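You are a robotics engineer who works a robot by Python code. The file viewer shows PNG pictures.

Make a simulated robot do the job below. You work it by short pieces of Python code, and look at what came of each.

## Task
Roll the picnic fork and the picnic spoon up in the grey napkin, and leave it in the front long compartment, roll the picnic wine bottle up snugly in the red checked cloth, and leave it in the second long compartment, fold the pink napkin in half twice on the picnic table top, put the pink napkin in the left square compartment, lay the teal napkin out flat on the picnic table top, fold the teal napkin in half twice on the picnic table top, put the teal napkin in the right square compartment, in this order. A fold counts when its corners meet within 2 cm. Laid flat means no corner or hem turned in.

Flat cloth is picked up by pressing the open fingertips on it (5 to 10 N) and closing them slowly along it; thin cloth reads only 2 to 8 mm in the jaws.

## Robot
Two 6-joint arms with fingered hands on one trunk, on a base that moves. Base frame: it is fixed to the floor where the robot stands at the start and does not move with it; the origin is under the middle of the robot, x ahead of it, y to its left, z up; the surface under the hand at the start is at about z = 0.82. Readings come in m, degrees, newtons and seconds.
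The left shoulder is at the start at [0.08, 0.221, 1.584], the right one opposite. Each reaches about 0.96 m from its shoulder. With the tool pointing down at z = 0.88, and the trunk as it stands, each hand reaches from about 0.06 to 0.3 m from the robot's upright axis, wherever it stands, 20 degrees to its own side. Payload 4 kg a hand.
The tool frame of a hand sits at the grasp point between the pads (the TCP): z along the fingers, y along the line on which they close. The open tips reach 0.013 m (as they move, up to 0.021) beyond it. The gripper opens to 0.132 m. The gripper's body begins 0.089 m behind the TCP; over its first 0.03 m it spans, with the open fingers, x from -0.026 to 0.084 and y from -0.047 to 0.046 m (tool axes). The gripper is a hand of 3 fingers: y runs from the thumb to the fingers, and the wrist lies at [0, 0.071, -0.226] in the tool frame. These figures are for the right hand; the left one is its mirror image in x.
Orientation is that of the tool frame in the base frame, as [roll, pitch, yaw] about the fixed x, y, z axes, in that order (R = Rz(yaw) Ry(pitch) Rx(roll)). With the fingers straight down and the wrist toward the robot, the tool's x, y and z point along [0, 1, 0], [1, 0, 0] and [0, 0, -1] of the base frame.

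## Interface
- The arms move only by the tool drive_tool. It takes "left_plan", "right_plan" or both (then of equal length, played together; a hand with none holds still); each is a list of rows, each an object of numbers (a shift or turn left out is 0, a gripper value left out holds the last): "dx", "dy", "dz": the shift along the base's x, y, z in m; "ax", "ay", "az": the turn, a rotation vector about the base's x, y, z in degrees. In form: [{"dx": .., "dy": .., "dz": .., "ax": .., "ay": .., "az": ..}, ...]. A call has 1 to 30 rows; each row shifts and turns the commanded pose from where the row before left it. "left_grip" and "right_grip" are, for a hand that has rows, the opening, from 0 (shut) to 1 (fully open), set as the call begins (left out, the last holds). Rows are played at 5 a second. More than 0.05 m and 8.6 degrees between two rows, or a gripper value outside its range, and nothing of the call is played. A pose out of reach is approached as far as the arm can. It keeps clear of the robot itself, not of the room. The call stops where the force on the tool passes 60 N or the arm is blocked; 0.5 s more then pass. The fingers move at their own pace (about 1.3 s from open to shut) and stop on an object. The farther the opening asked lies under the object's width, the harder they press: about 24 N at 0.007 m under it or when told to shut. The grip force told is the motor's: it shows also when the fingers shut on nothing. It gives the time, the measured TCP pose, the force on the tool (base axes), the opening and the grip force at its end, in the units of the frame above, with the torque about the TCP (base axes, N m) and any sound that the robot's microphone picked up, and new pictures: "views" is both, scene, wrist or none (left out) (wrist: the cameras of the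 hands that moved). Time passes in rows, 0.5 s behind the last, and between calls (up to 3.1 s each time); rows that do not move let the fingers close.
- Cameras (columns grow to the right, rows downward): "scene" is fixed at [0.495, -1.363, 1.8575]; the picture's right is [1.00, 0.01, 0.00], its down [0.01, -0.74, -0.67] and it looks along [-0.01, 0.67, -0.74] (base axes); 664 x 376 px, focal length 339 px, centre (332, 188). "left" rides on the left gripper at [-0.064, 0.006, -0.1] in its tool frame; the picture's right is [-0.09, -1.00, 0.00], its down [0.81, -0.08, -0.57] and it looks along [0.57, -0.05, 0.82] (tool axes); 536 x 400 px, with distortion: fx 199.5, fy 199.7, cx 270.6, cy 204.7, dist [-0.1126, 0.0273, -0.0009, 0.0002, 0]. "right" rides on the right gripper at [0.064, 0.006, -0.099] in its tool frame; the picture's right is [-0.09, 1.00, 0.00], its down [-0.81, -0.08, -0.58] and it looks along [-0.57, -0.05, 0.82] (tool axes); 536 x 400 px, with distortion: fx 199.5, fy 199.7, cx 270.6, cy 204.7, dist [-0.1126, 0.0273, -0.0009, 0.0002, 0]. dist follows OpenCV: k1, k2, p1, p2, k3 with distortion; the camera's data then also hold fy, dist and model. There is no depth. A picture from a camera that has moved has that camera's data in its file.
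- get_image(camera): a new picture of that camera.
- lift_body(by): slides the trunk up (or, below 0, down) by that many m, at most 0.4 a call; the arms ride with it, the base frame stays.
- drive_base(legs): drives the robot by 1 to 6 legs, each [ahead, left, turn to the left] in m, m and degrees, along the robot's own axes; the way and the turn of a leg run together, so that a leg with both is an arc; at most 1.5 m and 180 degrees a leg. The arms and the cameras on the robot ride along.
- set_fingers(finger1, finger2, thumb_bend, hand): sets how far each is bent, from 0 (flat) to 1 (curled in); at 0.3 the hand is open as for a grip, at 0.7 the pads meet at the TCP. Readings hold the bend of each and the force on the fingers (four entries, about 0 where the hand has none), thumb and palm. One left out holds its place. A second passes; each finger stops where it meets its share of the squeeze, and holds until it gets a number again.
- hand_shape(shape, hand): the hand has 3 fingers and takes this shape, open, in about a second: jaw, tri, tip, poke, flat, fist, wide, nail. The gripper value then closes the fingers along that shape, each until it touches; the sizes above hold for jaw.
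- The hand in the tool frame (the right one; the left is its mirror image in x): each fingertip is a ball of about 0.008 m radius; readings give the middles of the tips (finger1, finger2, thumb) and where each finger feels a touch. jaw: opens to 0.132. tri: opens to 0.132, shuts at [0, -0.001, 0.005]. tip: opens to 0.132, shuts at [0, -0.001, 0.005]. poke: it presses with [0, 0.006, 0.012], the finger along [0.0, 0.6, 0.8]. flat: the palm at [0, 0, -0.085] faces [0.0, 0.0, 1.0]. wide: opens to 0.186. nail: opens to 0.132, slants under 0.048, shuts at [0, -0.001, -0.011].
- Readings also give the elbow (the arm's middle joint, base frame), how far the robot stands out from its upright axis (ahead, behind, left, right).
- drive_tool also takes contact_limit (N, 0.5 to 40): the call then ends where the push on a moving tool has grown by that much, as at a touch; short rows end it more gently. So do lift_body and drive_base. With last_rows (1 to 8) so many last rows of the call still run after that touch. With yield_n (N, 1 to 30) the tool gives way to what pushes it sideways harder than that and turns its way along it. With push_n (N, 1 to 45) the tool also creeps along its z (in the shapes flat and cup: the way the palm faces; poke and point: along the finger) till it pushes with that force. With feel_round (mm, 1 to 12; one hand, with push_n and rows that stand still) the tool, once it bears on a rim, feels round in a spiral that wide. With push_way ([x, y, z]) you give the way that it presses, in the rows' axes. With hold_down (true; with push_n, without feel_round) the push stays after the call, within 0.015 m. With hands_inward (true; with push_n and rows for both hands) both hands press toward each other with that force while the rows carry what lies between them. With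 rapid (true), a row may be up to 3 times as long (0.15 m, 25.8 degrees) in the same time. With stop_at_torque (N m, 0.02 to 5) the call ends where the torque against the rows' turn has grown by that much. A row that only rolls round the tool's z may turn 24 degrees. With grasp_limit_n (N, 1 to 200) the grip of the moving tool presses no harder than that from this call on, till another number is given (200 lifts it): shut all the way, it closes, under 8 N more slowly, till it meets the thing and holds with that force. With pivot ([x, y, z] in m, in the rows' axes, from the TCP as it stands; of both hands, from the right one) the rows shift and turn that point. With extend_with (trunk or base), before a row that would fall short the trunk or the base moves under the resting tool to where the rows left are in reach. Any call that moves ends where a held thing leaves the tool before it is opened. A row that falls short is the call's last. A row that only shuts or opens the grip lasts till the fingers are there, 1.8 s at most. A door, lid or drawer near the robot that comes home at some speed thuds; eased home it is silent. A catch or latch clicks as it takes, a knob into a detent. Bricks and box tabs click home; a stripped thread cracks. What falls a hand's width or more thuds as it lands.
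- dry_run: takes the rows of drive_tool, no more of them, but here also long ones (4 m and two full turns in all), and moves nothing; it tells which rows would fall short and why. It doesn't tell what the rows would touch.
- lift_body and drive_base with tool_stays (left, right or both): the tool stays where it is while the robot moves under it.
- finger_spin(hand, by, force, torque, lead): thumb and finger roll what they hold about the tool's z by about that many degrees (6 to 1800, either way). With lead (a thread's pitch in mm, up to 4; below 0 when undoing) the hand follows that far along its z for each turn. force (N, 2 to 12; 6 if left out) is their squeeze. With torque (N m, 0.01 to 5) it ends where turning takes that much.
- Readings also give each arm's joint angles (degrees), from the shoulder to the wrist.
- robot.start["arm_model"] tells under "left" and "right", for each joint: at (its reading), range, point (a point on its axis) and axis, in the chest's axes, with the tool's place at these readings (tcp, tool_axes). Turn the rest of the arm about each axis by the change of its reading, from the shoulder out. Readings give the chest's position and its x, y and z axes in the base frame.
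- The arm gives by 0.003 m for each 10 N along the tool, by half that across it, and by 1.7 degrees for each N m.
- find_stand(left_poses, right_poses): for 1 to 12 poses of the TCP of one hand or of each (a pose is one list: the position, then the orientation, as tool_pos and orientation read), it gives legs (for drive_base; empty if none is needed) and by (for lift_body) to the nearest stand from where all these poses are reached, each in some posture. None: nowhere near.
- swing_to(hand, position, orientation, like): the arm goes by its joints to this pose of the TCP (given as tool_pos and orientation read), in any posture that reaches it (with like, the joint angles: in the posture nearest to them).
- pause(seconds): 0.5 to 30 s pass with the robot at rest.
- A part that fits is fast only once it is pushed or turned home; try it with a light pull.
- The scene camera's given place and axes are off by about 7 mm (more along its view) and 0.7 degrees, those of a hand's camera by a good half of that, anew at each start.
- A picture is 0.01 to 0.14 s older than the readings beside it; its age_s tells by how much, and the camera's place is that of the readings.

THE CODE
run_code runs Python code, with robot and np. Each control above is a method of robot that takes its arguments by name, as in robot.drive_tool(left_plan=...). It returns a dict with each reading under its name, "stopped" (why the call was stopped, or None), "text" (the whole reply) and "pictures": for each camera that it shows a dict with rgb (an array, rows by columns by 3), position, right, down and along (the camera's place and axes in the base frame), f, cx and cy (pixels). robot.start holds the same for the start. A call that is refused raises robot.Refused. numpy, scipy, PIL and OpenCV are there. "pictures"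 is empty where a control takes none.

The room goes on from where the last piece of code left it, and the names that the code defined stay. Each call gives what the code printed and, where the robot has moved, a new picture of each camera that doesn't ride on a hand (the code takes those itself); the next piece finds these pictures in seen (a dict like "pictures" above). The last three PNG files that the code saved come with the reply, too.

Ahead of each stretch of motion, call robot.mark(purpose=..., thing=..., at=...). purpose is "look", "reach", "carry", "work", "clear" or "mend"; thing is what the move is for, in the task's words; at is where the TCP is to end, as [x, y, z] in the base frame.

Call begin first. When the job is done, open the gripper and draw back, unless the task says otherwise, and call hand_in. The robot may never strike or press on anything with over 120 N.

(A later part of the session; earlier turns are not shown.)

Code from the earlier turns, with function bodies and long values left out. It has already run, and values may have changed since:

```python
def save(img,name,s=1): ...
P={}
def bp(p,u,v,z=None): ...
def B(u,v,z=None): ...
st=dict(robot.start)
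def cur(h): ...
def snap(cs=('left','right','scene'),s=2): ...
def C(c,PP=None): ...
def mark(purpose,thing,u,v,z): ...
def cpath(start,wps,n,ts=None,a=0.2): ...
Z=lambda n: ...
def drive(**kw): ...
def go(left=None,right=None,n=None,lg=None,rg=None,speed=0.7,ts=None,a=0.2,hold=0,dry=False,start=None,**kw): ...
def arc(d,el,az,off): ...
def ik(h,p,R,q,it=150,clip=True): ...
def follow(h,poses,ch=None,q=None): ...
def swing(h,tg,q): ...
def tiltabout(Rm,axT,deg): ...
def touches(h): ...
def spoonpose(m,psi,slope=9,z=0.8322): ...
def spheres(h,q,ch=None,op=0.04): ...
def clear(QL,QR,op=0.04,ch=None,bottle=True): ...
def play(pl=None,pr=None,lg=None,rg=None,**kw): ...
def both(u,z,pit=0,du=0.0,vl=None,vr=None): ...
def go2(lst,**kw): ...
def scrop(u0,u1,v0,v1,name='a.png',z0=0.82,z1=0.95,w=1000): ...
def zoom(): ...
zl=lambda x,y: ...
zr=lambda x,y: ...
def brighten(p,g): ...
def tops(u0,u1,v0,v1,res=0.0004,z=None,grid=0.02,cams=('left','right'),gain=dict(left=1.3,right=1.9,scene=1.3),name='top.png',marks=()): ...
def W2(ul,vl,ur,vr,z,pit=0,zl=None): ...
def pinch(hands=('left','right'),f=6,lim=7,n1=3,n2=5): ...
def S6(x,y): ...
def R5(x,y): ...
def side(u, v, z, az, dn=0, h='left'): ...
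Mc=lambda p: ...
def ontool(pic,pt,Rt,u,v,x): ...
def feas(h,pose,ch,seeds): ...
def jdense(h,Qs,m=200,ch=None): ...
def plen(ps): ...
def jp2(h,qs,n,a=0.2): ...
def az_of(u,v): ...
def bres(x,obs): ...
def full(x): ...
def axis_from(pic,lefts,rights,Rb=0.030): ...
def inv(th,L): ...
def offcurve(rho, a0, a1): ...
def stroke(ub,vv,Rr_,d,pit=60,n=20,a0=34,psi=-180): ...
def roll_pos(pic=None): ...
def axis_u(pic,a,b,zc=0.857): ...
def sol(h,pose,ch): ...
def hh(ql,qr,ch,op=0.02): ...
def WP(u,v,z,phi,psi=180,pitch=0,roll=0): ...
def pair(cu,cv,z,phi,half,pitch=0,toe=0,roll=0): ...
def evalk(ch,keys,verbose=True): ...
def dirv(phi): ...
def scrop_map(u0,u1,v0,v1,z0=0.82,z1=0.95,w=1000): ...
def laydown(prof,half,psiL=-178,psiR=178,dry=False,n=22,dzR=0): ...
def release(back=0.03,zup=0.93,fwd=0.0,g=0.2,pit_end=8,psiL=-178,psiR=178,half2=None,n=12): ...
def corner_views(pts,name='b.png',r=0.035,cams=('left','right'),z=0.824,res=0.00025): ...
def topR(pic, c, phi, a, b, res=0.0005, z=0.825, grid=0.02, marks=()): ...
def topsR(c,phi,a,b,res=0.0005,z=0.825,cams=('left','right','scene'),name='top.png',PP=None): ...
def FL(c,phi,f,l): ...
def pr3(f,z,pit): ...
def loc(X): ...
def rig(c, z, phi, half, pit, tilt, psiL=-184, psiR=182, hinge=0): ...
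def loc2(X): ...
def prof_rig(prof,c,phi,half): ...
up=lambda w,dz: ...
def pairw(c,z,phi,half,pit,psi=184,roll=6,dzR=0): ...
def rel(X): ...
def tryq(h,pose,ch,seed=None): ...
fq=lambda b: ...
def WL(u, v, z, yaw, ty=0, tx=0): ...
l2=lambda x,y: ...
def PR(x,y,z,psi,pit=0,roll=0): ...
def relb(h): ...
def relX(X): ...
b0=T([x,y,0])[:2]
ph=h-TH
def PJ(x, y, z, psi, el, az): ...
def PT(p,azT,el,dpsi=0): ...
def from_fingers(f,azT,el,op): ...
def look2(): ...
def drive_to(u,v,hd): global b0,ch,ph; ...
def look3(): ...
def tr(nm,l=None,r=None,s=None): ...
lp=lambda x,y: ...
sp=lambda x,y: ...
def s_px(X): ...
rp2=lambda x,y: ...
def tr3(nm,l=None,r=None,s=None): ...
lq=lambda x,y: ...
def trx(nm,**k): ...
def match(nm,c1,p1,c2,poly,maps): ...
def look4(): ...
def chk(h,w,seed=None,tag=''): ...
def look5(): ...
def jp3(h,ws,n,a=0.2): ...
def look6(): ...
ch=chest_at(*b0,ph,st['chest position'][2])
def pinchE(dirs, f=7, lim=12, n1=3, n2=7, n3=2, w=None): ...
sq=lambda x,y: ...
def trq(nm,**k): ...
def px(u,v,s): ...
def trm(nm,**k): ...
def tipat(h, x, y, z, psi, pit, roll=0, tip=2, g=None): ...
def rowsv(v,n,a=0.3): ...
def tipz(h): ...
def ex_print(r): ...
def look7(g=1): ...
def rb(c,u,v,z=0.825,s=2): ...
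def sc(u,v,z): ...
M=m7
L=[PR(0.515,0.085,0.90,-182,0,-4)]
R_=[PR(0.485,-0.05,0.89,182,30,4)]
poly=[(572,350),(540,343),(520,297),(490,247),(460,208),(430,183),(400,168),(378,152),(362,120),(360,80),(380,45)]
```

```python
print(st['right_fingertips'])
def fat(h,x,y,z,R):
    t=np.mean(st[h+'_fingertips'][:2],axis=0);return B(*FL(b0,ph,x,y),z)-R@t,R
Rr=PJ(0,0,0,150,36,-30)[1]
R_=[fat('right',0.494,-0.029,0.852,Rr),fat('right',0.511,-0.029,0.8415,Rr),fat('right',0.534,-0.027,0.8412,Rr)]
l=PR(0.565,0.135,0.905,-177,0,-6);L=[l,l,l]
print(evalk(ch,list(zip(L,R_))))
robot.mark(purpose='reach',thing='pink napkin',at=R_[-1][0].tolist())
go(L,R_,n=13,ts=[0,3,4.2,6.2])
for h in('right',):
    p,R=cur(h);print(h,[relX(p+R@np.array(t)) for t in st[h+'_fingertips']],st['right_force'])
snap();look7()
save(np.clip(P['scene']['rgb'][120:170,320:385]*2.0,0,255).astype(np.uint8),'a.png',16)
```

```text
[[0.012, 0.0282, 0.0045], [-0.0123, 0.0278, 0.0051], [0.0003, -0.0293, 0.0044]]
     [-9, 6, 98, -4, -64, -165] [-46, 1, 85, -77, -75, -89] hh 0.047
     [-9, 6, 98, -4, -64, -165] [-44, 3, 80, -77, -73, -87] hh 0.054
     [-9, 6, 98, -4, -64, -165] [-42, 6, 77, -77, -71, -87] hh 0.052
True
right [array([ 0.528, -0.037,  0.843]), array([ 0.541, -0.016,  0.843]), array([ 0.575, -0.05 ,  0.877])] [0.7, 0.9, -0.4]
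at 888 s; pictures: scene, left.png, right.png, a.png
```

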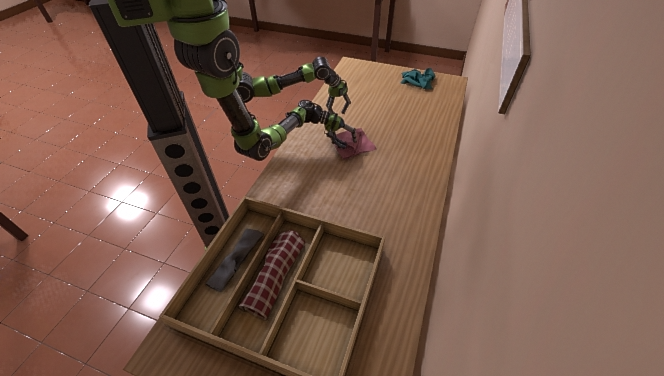

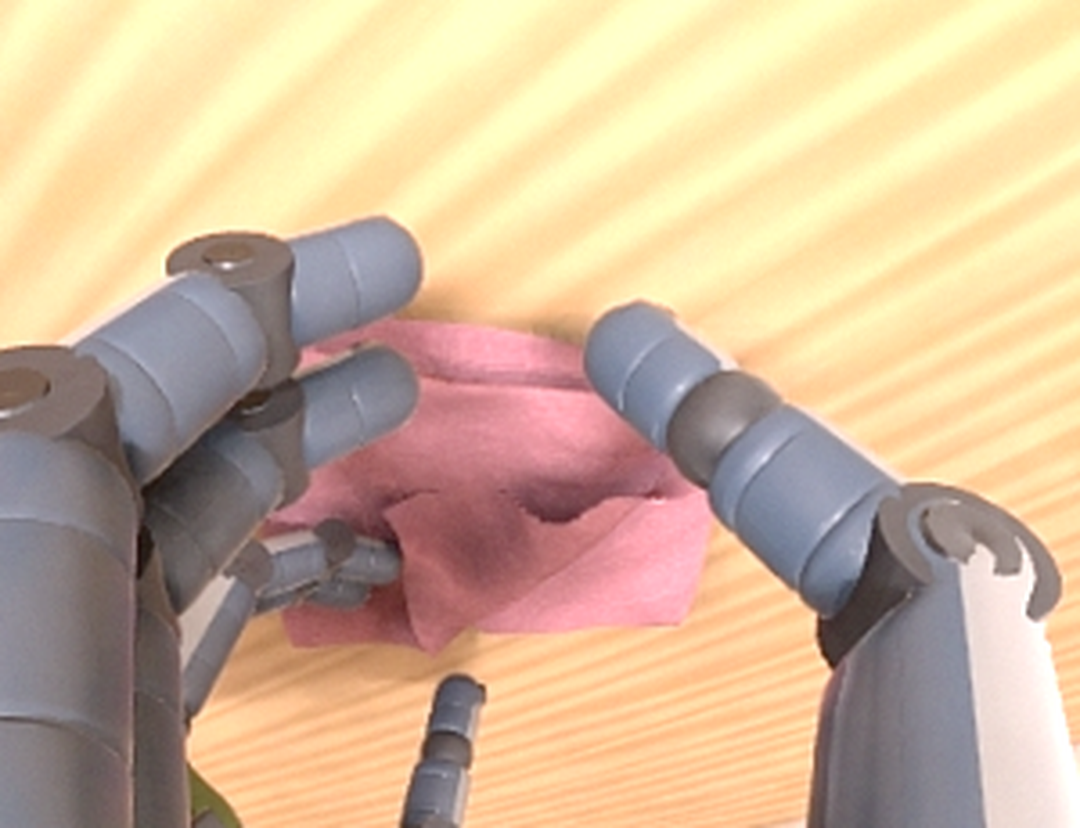

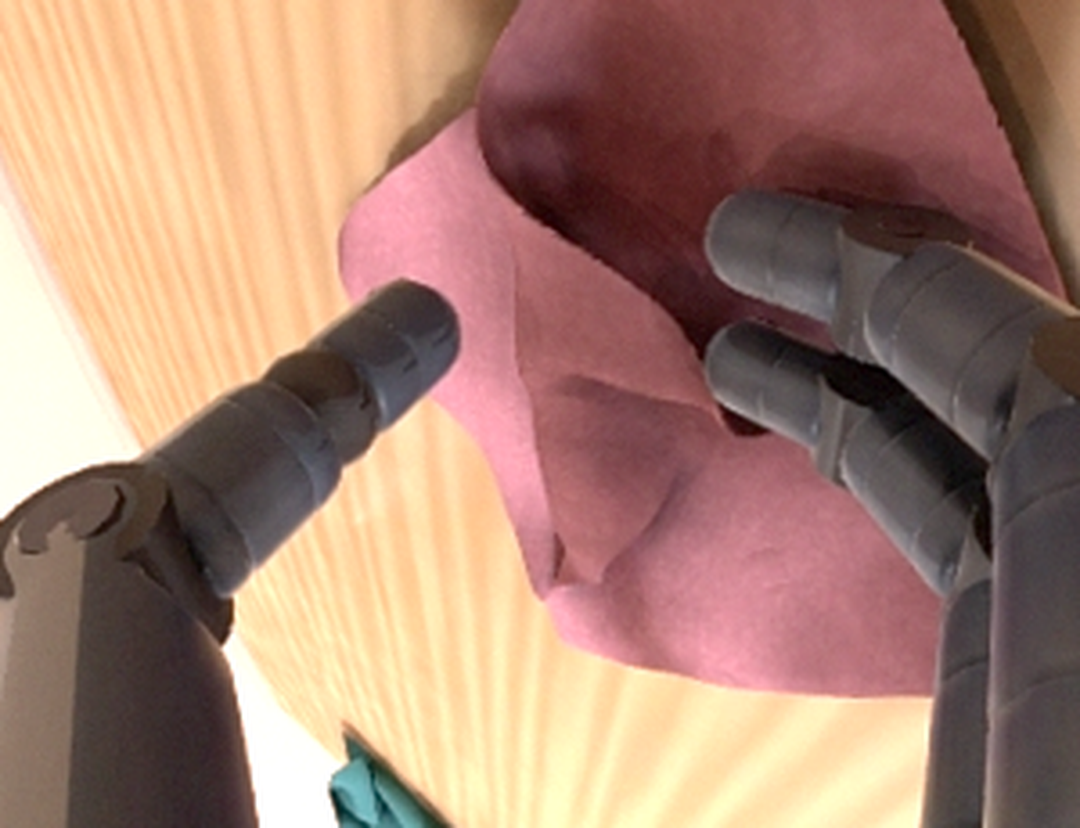

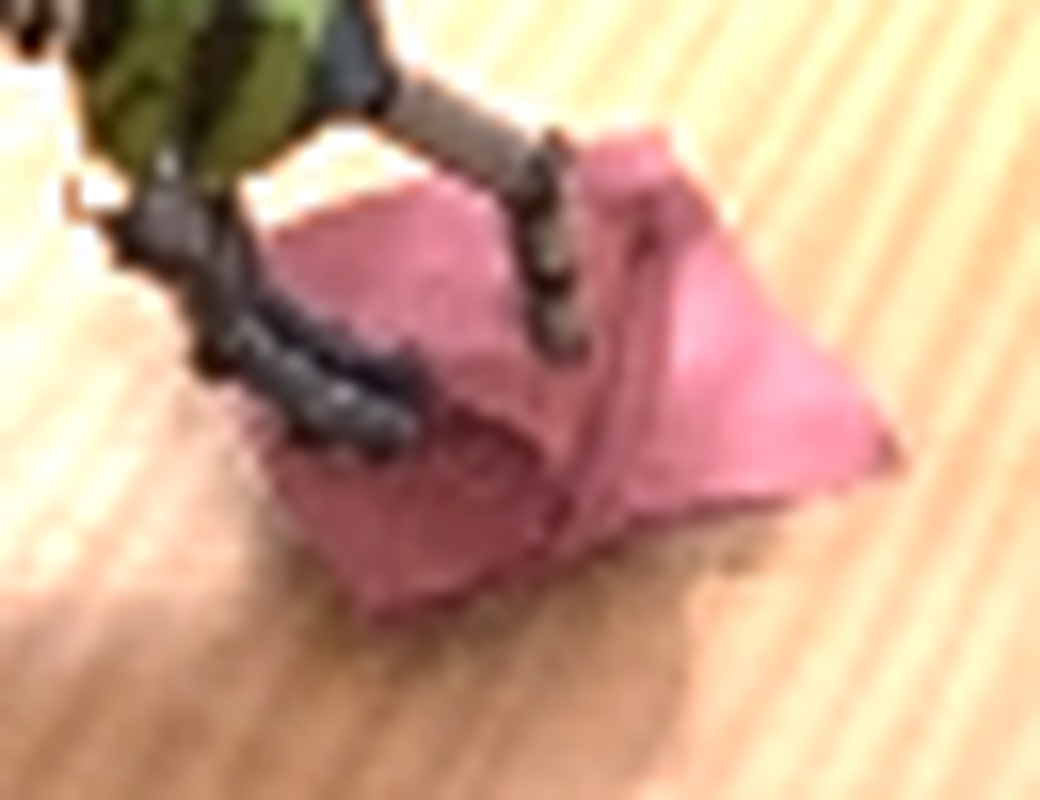

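```python
trm('tip',left=(385,512),right=(765,432))
poly=[(765,432),(735,432),(715,400),(698,355),(680,322),(640,290),(580,248),(530,215),(495,180),(478,130),(482,70)]
for q in [(394,530),(402,560),(407,590),(412,620),(420,645),(432,655)]:match(str(q),'left',q,'right',poly,M)
print(relX(bp(C('right'),*M['right'](340,235),0.825)))
```

```text
tip rob [0.541 0.002 0.838] [0.003 0.003]
(394, 530) [764. 432.] [ 0.543 -0.     0.842] 0.0001
(402, 560) [711. 389.] [ 0.546 -0.013  0.845] 0.0
(407, 590) [651. 299.] [ 0.549 -0.033  0.845] 0.0
(412, 620) [589. 254.] [ 0.552 -0.045  0.851] 0.0001
(420, 645) [528. 213.] [ 0.556 -0.056  0.855] 0.0001
(432, 655) [480. 137.] [ 0.561 -0.072  0.851] 0.0
[ 0.666 -0.078  0.825]
at 888 s; pictures: none, as the robot has not moved
```

```python
R_=[fat('right',0.534,-0.046,0.8395,Rr),fat('right',0.556,-0.046,0.8388,Rr),fat('right',0.562,-0.034,0.841,Rr)]
robot.mark(purpose='reach',thing='pink napkin',at=R_[-1][0].tolist())
go(right=R_,n=11,ts=[0,2,4.2,5.6])
for h in('right',):
    p,R=cur(h);print(h,[relX(p+R@np.array(t)) for t in st[h+'_fingertips']],st['right_force'])
snap();look7()
save(np.clip(P['scene']['rgb'][120:170,320:385]*2.0,0,255).astype(np.uint8),'a.png',16)
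```

```text
right [array([ 0.554, -0.045,  0.841]), array([ 0.566, -0.024,  0.842]), array([ 0.6  , -0.058,  0.876])] [0.1, -0.5, -0.1]
at 890 s; pictures: scene, left.png, right.png, a.png
```

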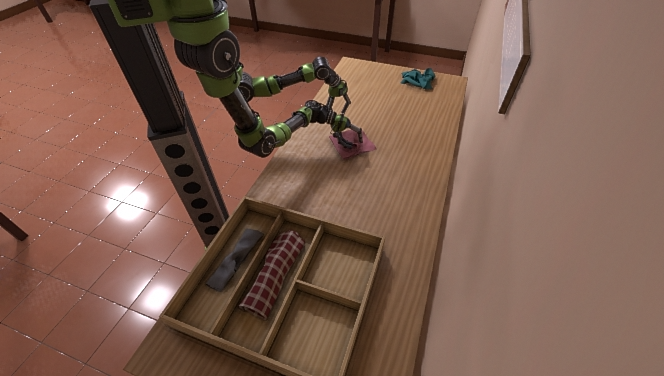

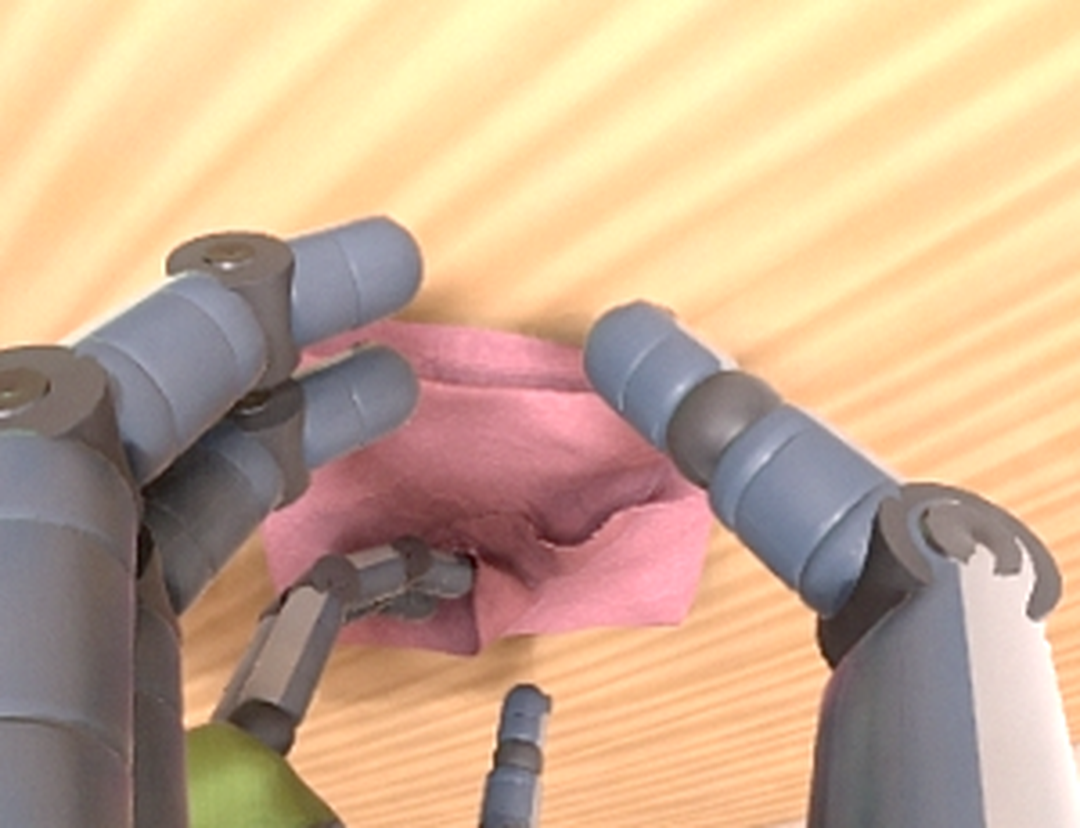

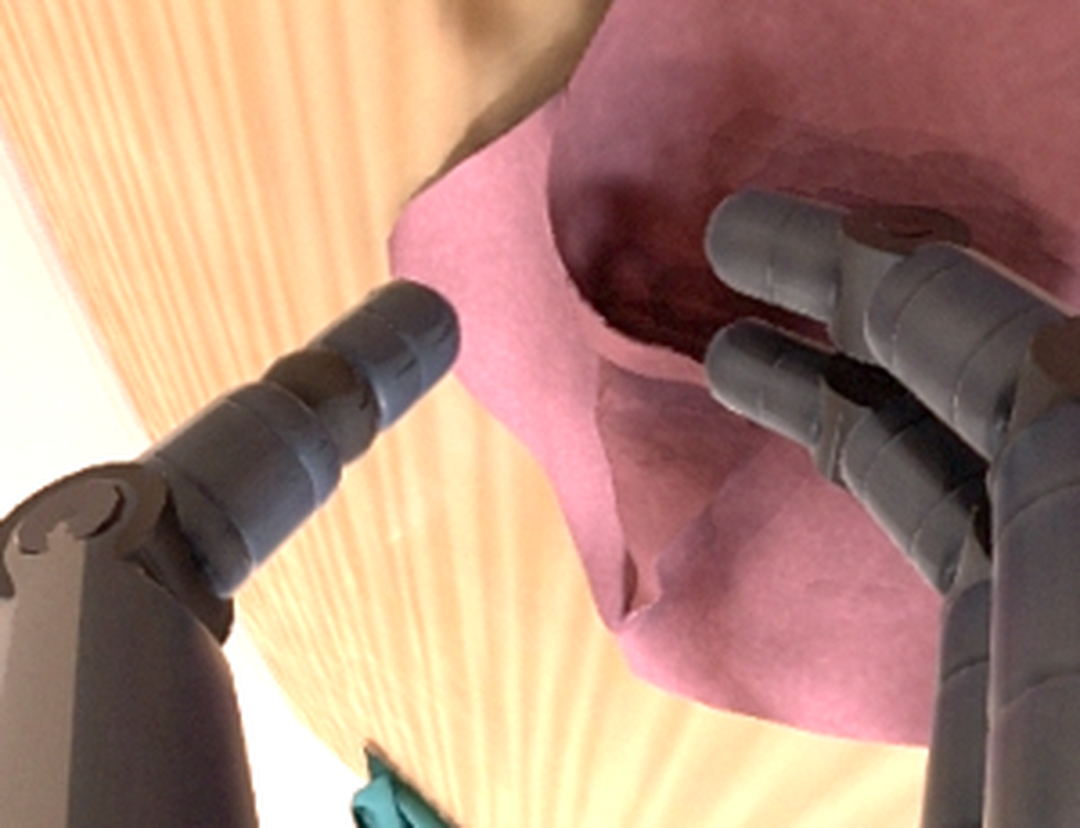

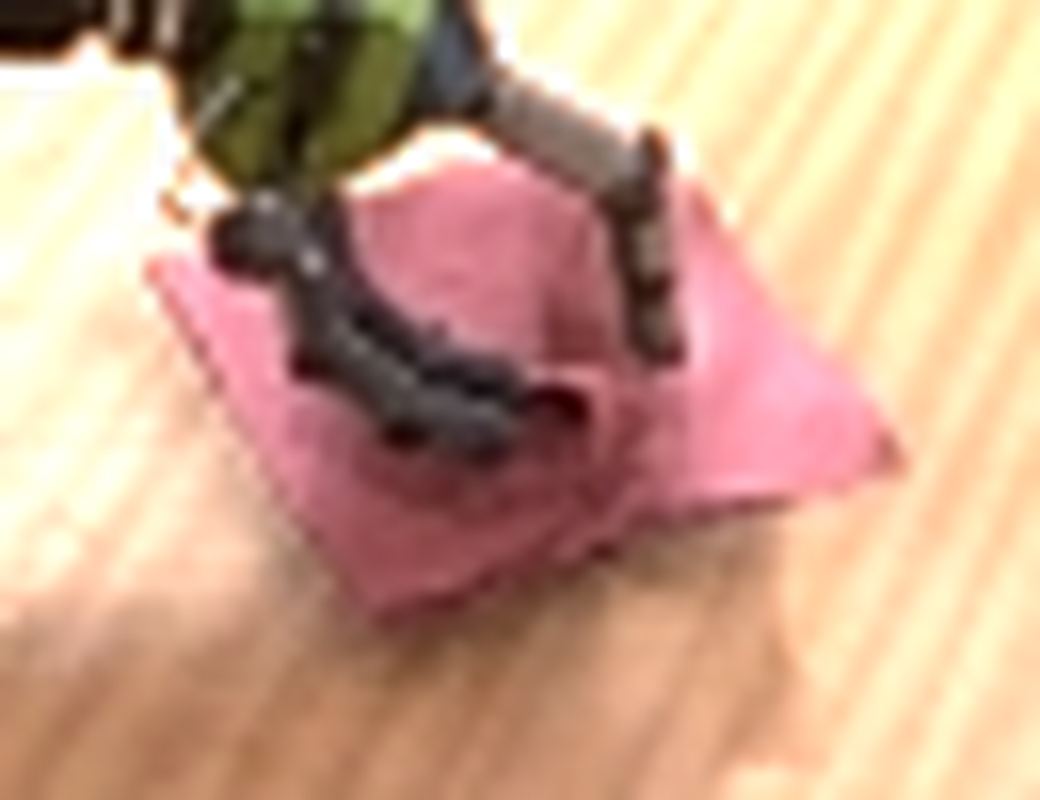

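```python
save(np.clip((P['left']['rgb'][215:300,210:340]/255.)**0.9*450,0,255).astype(np.uint8),'left.png',9)
save(np.clip((P['right']['rgb'][130:290,230:380]/255.)**0.7*520,0,255).astype(np.uint8),'right.png',6)
poly=[(700,360),(660,345),(620,332),(590,305),(565,260),(550,200),(550,130),(565,90)]
for q in [(476,560),(476,590),(478,620),(478,650)]:match(str(q),'left',q,'right',poly,M)
```

```text
(476, 560) [700. 360.] [ 0.576 -0.024  0.836] 0.0047
(476, 590) [681. 353.] [ 0.575 -0.03   0.844] 0.0001
(478, 620) [627. 334.] [ 0.577 -0.039  0.852] 0.0001
(478, 650) [550. 201.] [ 0.58  -0.065  0.85 ] 0.0007
at 890 s; pictures: left.png, right.png
```

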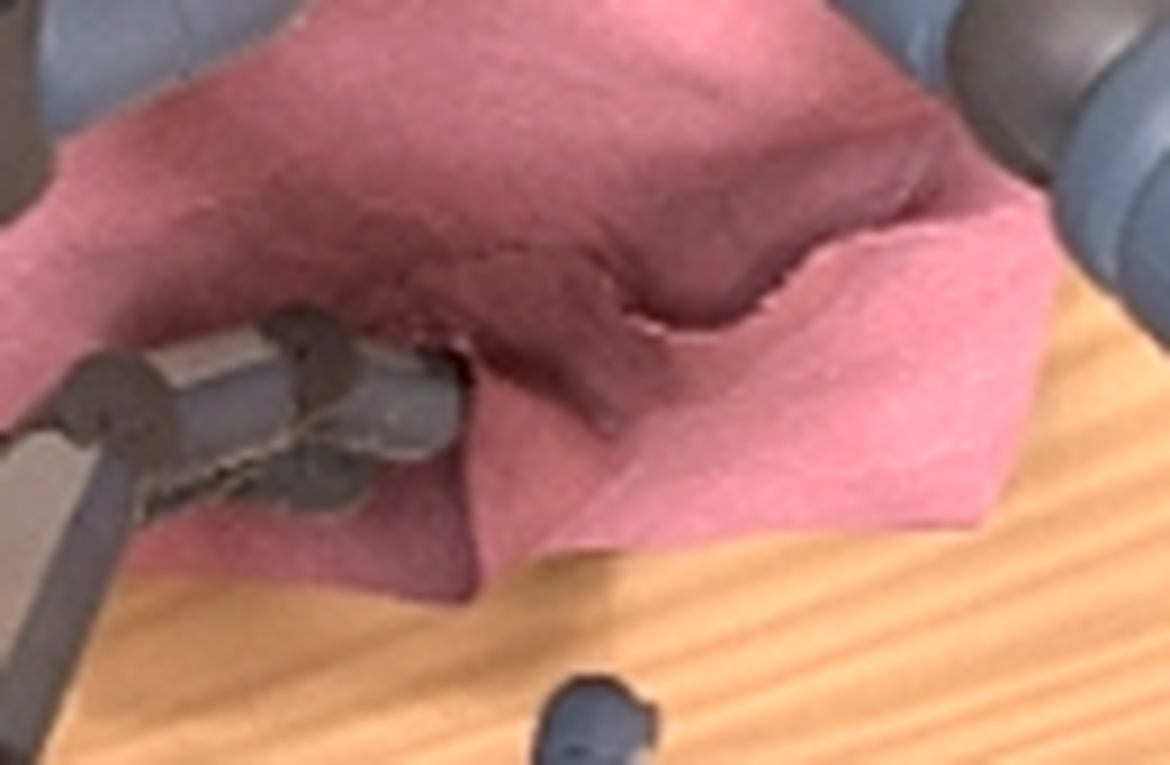

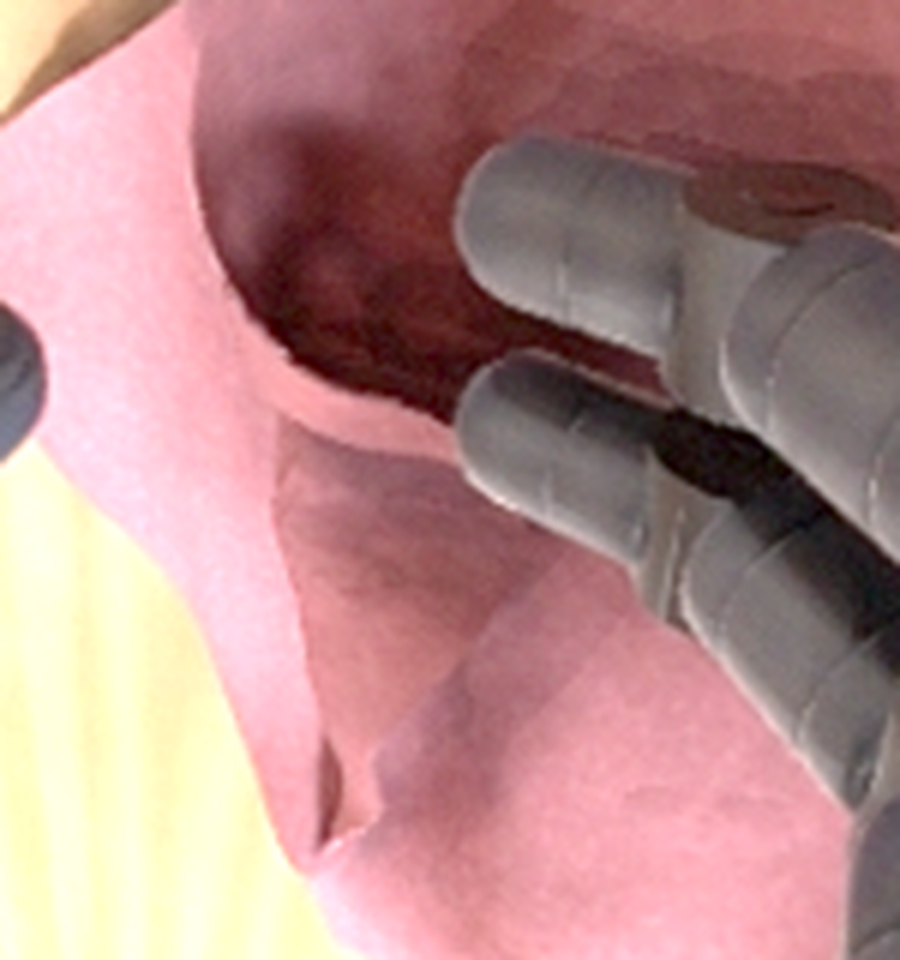

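```python
R_=[fat('right',0.558,-0.054,0.8392,Rr),fat('right',0.577,-0.055,0.8392,Rr),fat('right',0.585,-0.044,0.852,Rr),fat('right',0.592,-0.036,0.868,Rr)]
robot.mark(purpose='work',thing='pink napkin',at=R_[-1][0].tolist())
go(right=R_,n=13,ts=[0,2,4,5.6,7.2])
for h in('right',):
    p,R=cur(h);print(h,[relX(p+R@np.array(t)) for t in st[h+'_fingertips']],st['right_force'])
snap();look7()
save(np.clip(P['scene']['rgb'][120:170,320:385]*2.0,0,255).astype(np.uint8),'a.png',16)
```

```text
right [array([ 0.588, -0.046,  0.867]), array([ 0.6  , -0.026,  0.867]), array([ 0.634, -0.059,  0.901])] [-0.2, -0.1, -0.7]
at 894 s; pictures: scene, left.png, right.png, a.png
```

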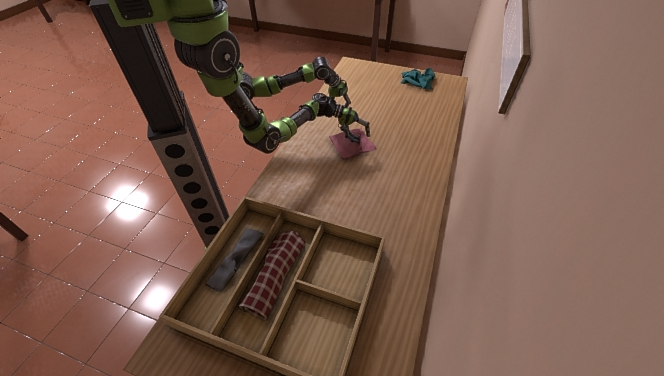

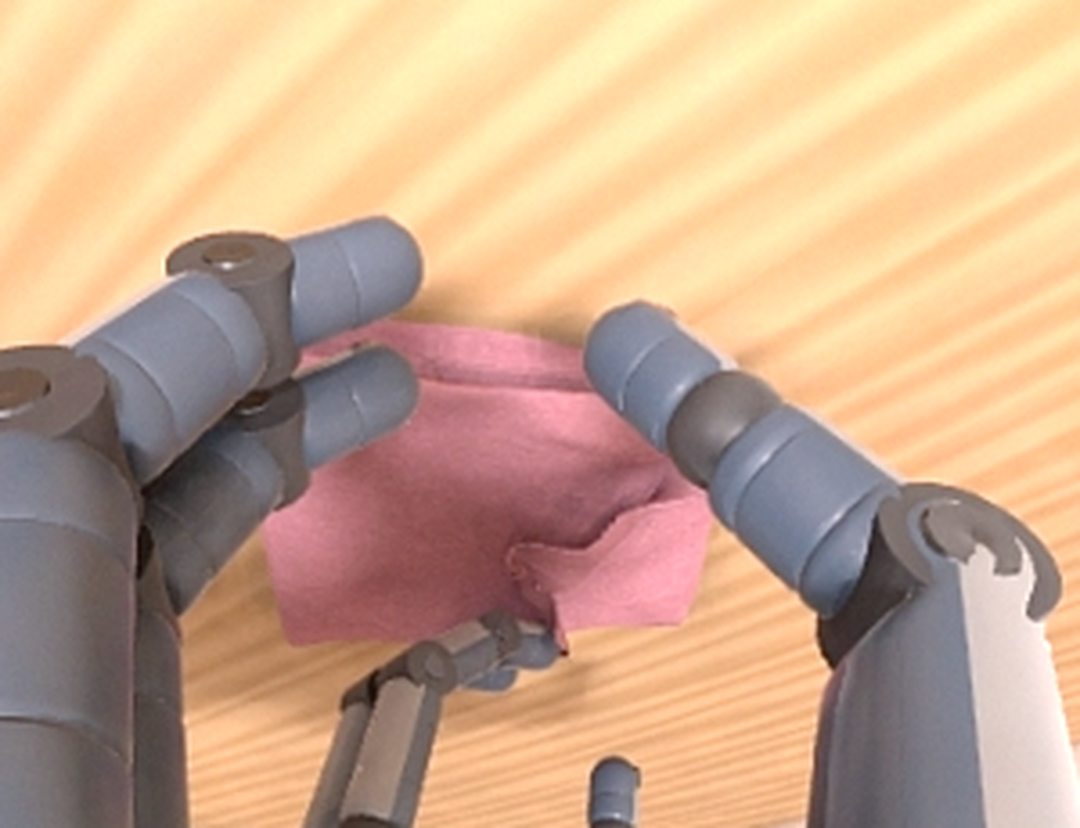

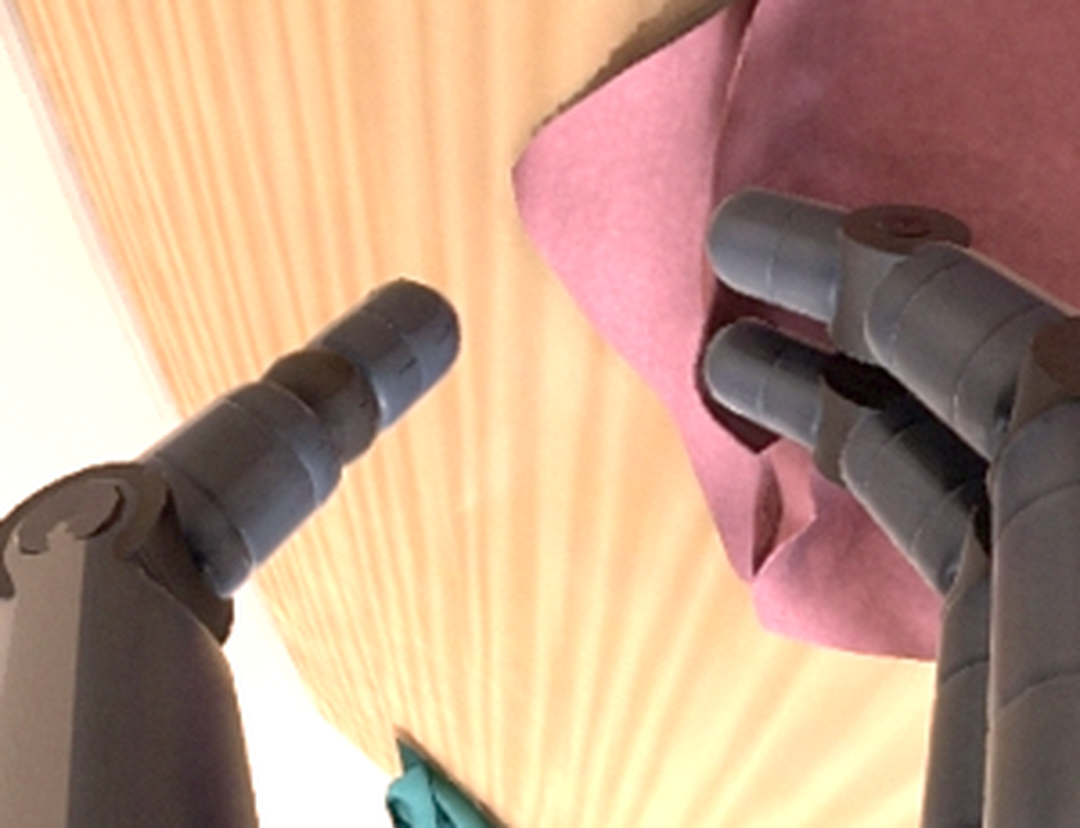

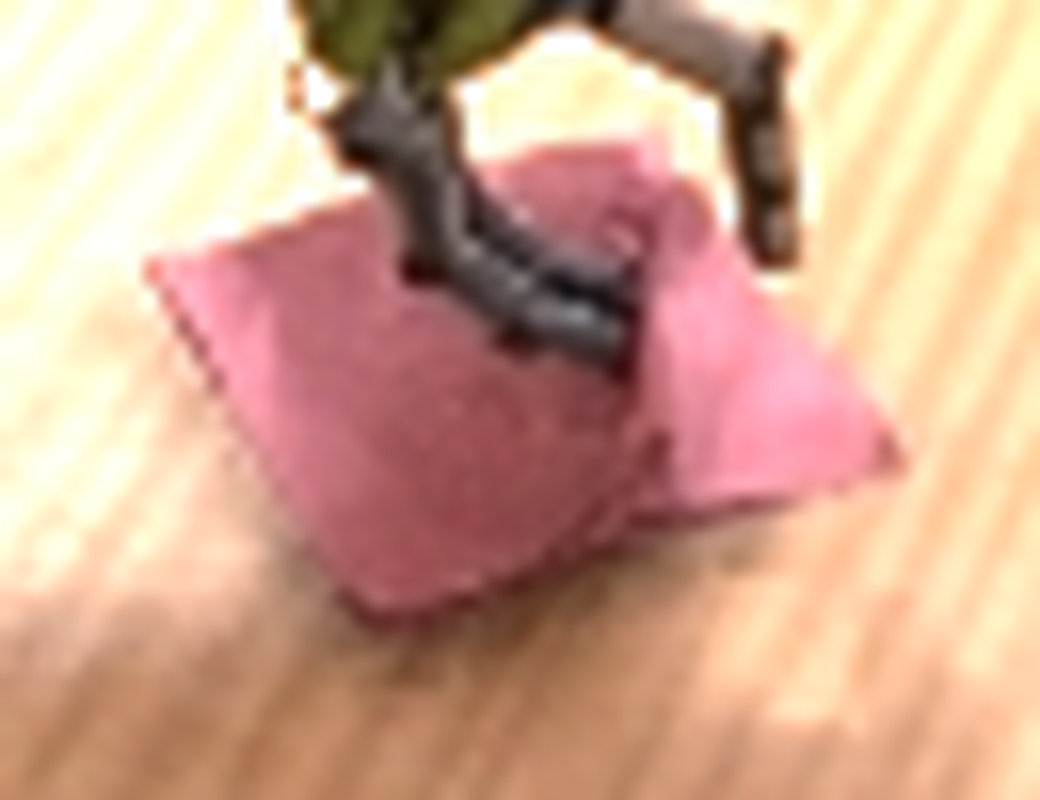

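```python
Rr2=PJ(0,0,0,148,26,-32)[1]
R_=[fat('right',0.612,-0.030,0.860,Rr2)]
robot.mark(purpose='work',thing='pink napkin',at=R_[-1][0].tolist())
go(right=R_,n=5)
for h in('right',):
    p,R=cur(h);print(h,[relX(p+R@np.array(t)) for t in st[h+'_fingertips']],st['right_force'])
snap();look7()
save(np.clip(P['scene']['rgb'][120:170,320:385]*2.0,0,255).astype(np.uint8),'a.png',16)
```

```text
right [array([ 0.604, -0.038,  0.859]), array([ 0.617, -0.018,  0.859]), array([ 0.654, -0.055,  0.885])] [-0.2, -0.2, -0.7]
at 895 s; pictures: scene, left.png, right.png, a.png
```

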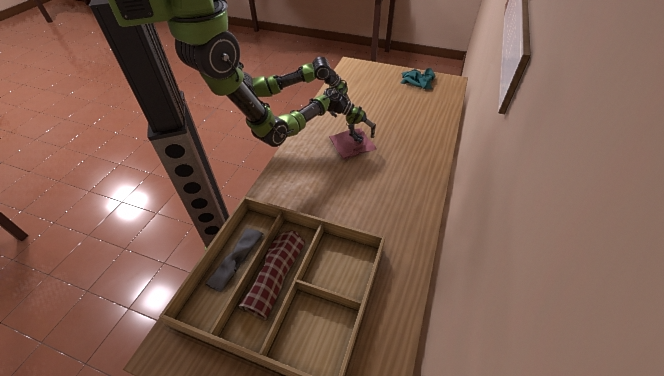

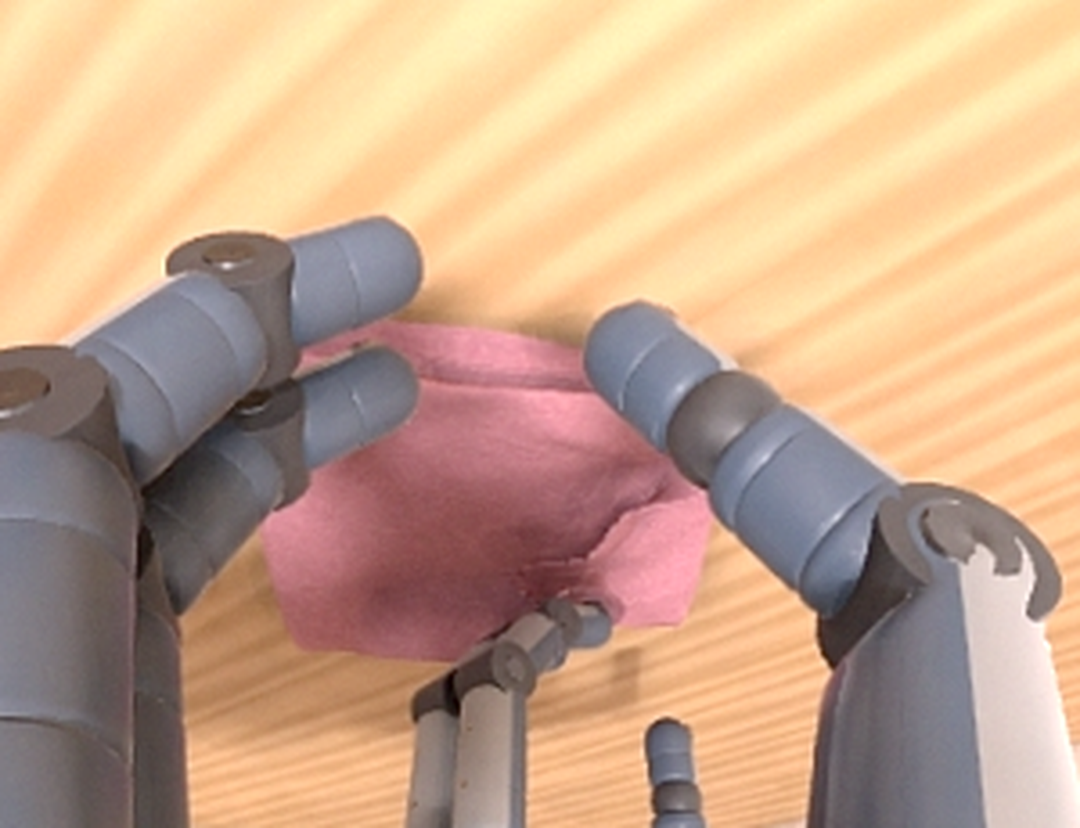

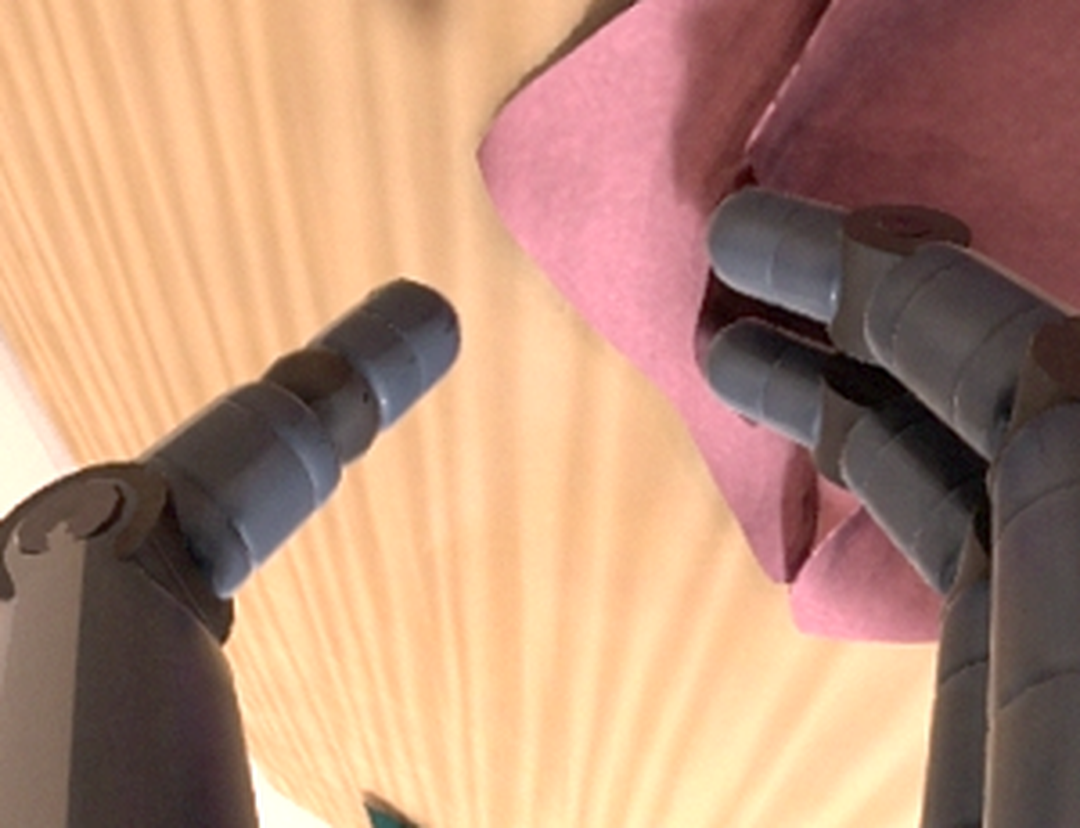

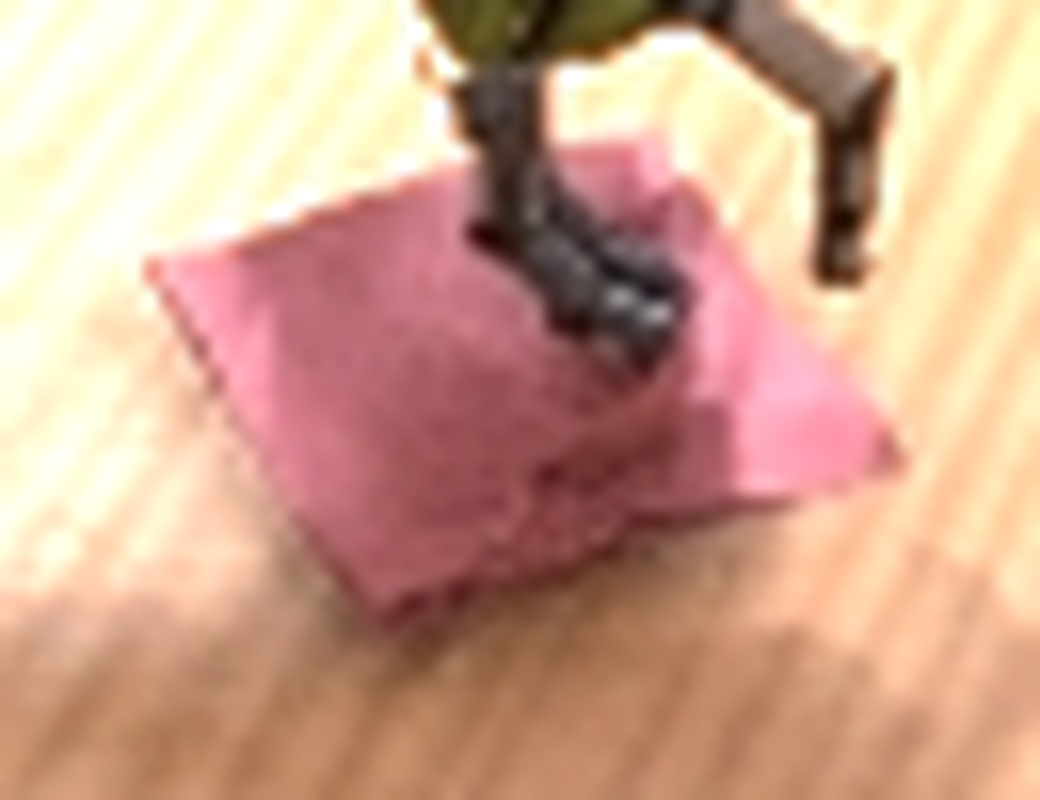

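```python
p,R=PJ(0.626,-0.044,0.859,148,20,-32)
robot.mark(purpose='work',thing='pink napkin',at=p.tolist())
go(right=[(p,R)],n=6,rg=0,hold=1,grasp_limit_n=10)
for h in('right',):
    p,R=cur(h);print(h,[relX(p+R@np.array(t)) for t in st[h+'_fingertips']],st['right_force'],st['right_opening'])
snap();look7()
save(np.clip(P['scene']['rgb'][120:170,320:385]*2.0,0,255).astype(np.uint8),'a.png',16)
```

```text
right [array([ 0.616, -0.054,  0.852]), array([ 0.628, -0.033,  0.854]), array([ 0.631, -0.049,  0.858])] [0.8, 1.0, 0.0] 0.0
at 898 s; pictures: scene, left.png, right.png, a.png
```

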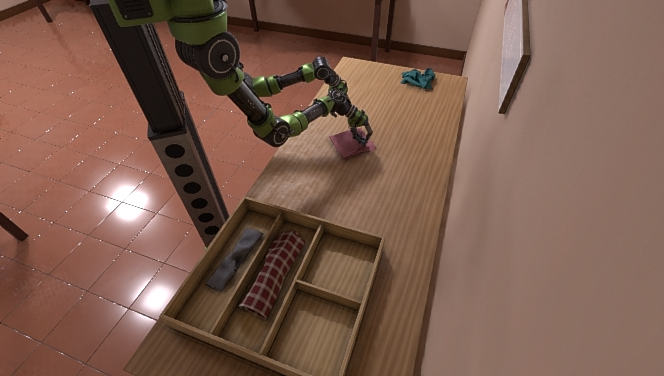

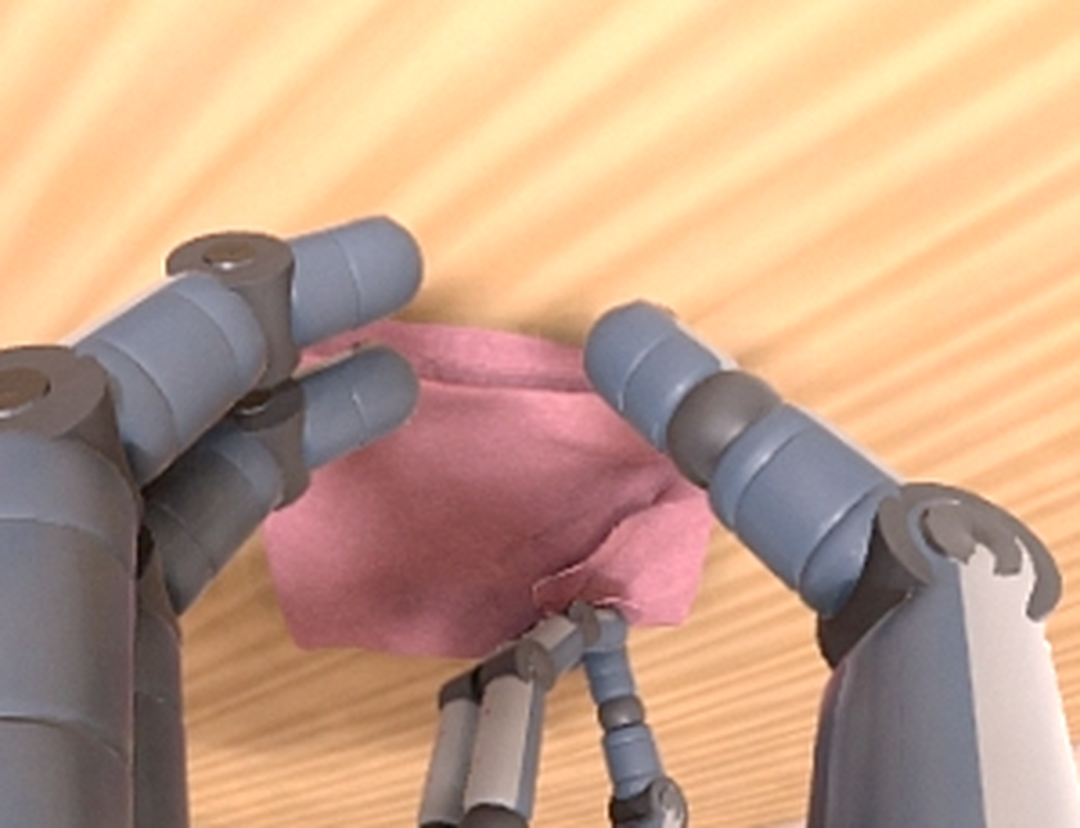

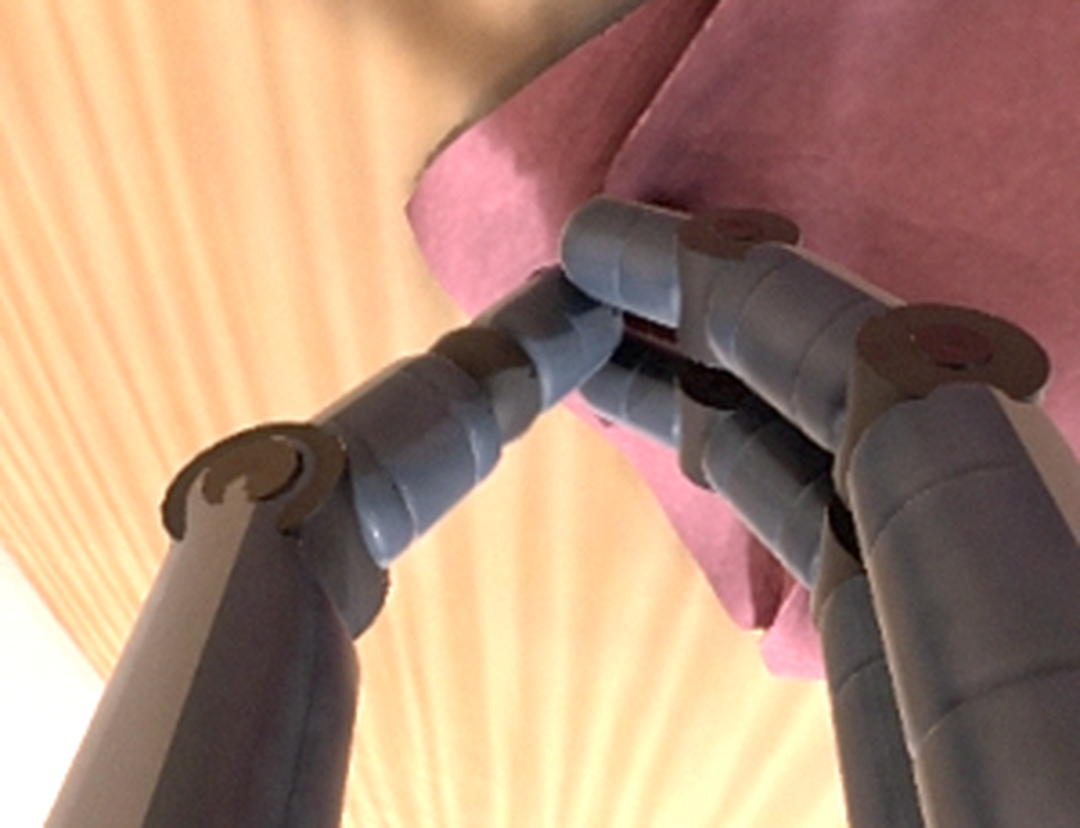

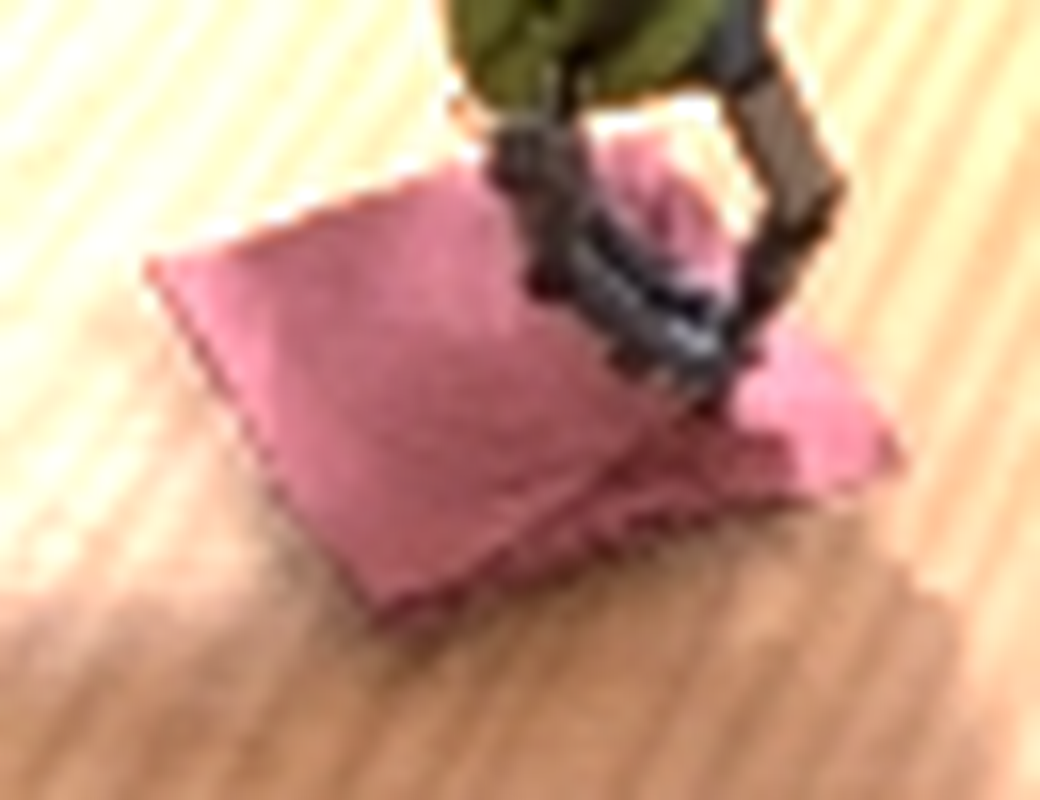

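```python
p,R=PJ(0.636,-0.078,0.853,140,16,-40)
robot.mark(purpose='work',thing='pink napkin',at=p.tolist())
l=PR(0.62,0.075,0.895,-177,0,-6)
print(evalk(ch,[(l,(p,R))]))
go([l],[(p,R)],n=7)
for h in('right',):
    p,R=cur(h);print(h,[relX(p+R@np.array(t)) for t in st[h+'_fingertips']],st['right_force'],st['right_opening'])
snap();look7()
save(np.clip(P['scene']['rgb'][120:170,320:385]*2.0,0,255).astype(np.uint8),'a.png',16)
```

```text
[-15, 16, 83, -8, -60, -158] [-26, 21, 64, -55, -68, -100] hh -0.002
True
right [array([ 0.627, -0.085,  0.845]), array([ 0.642, -0.066,  0.845]), array([ 0.637, -0.079,  0.847])] [0.4, 0.0, -1.2] 0.0
at 900 s; pictures: scene, left.png, right.png, a.png
```

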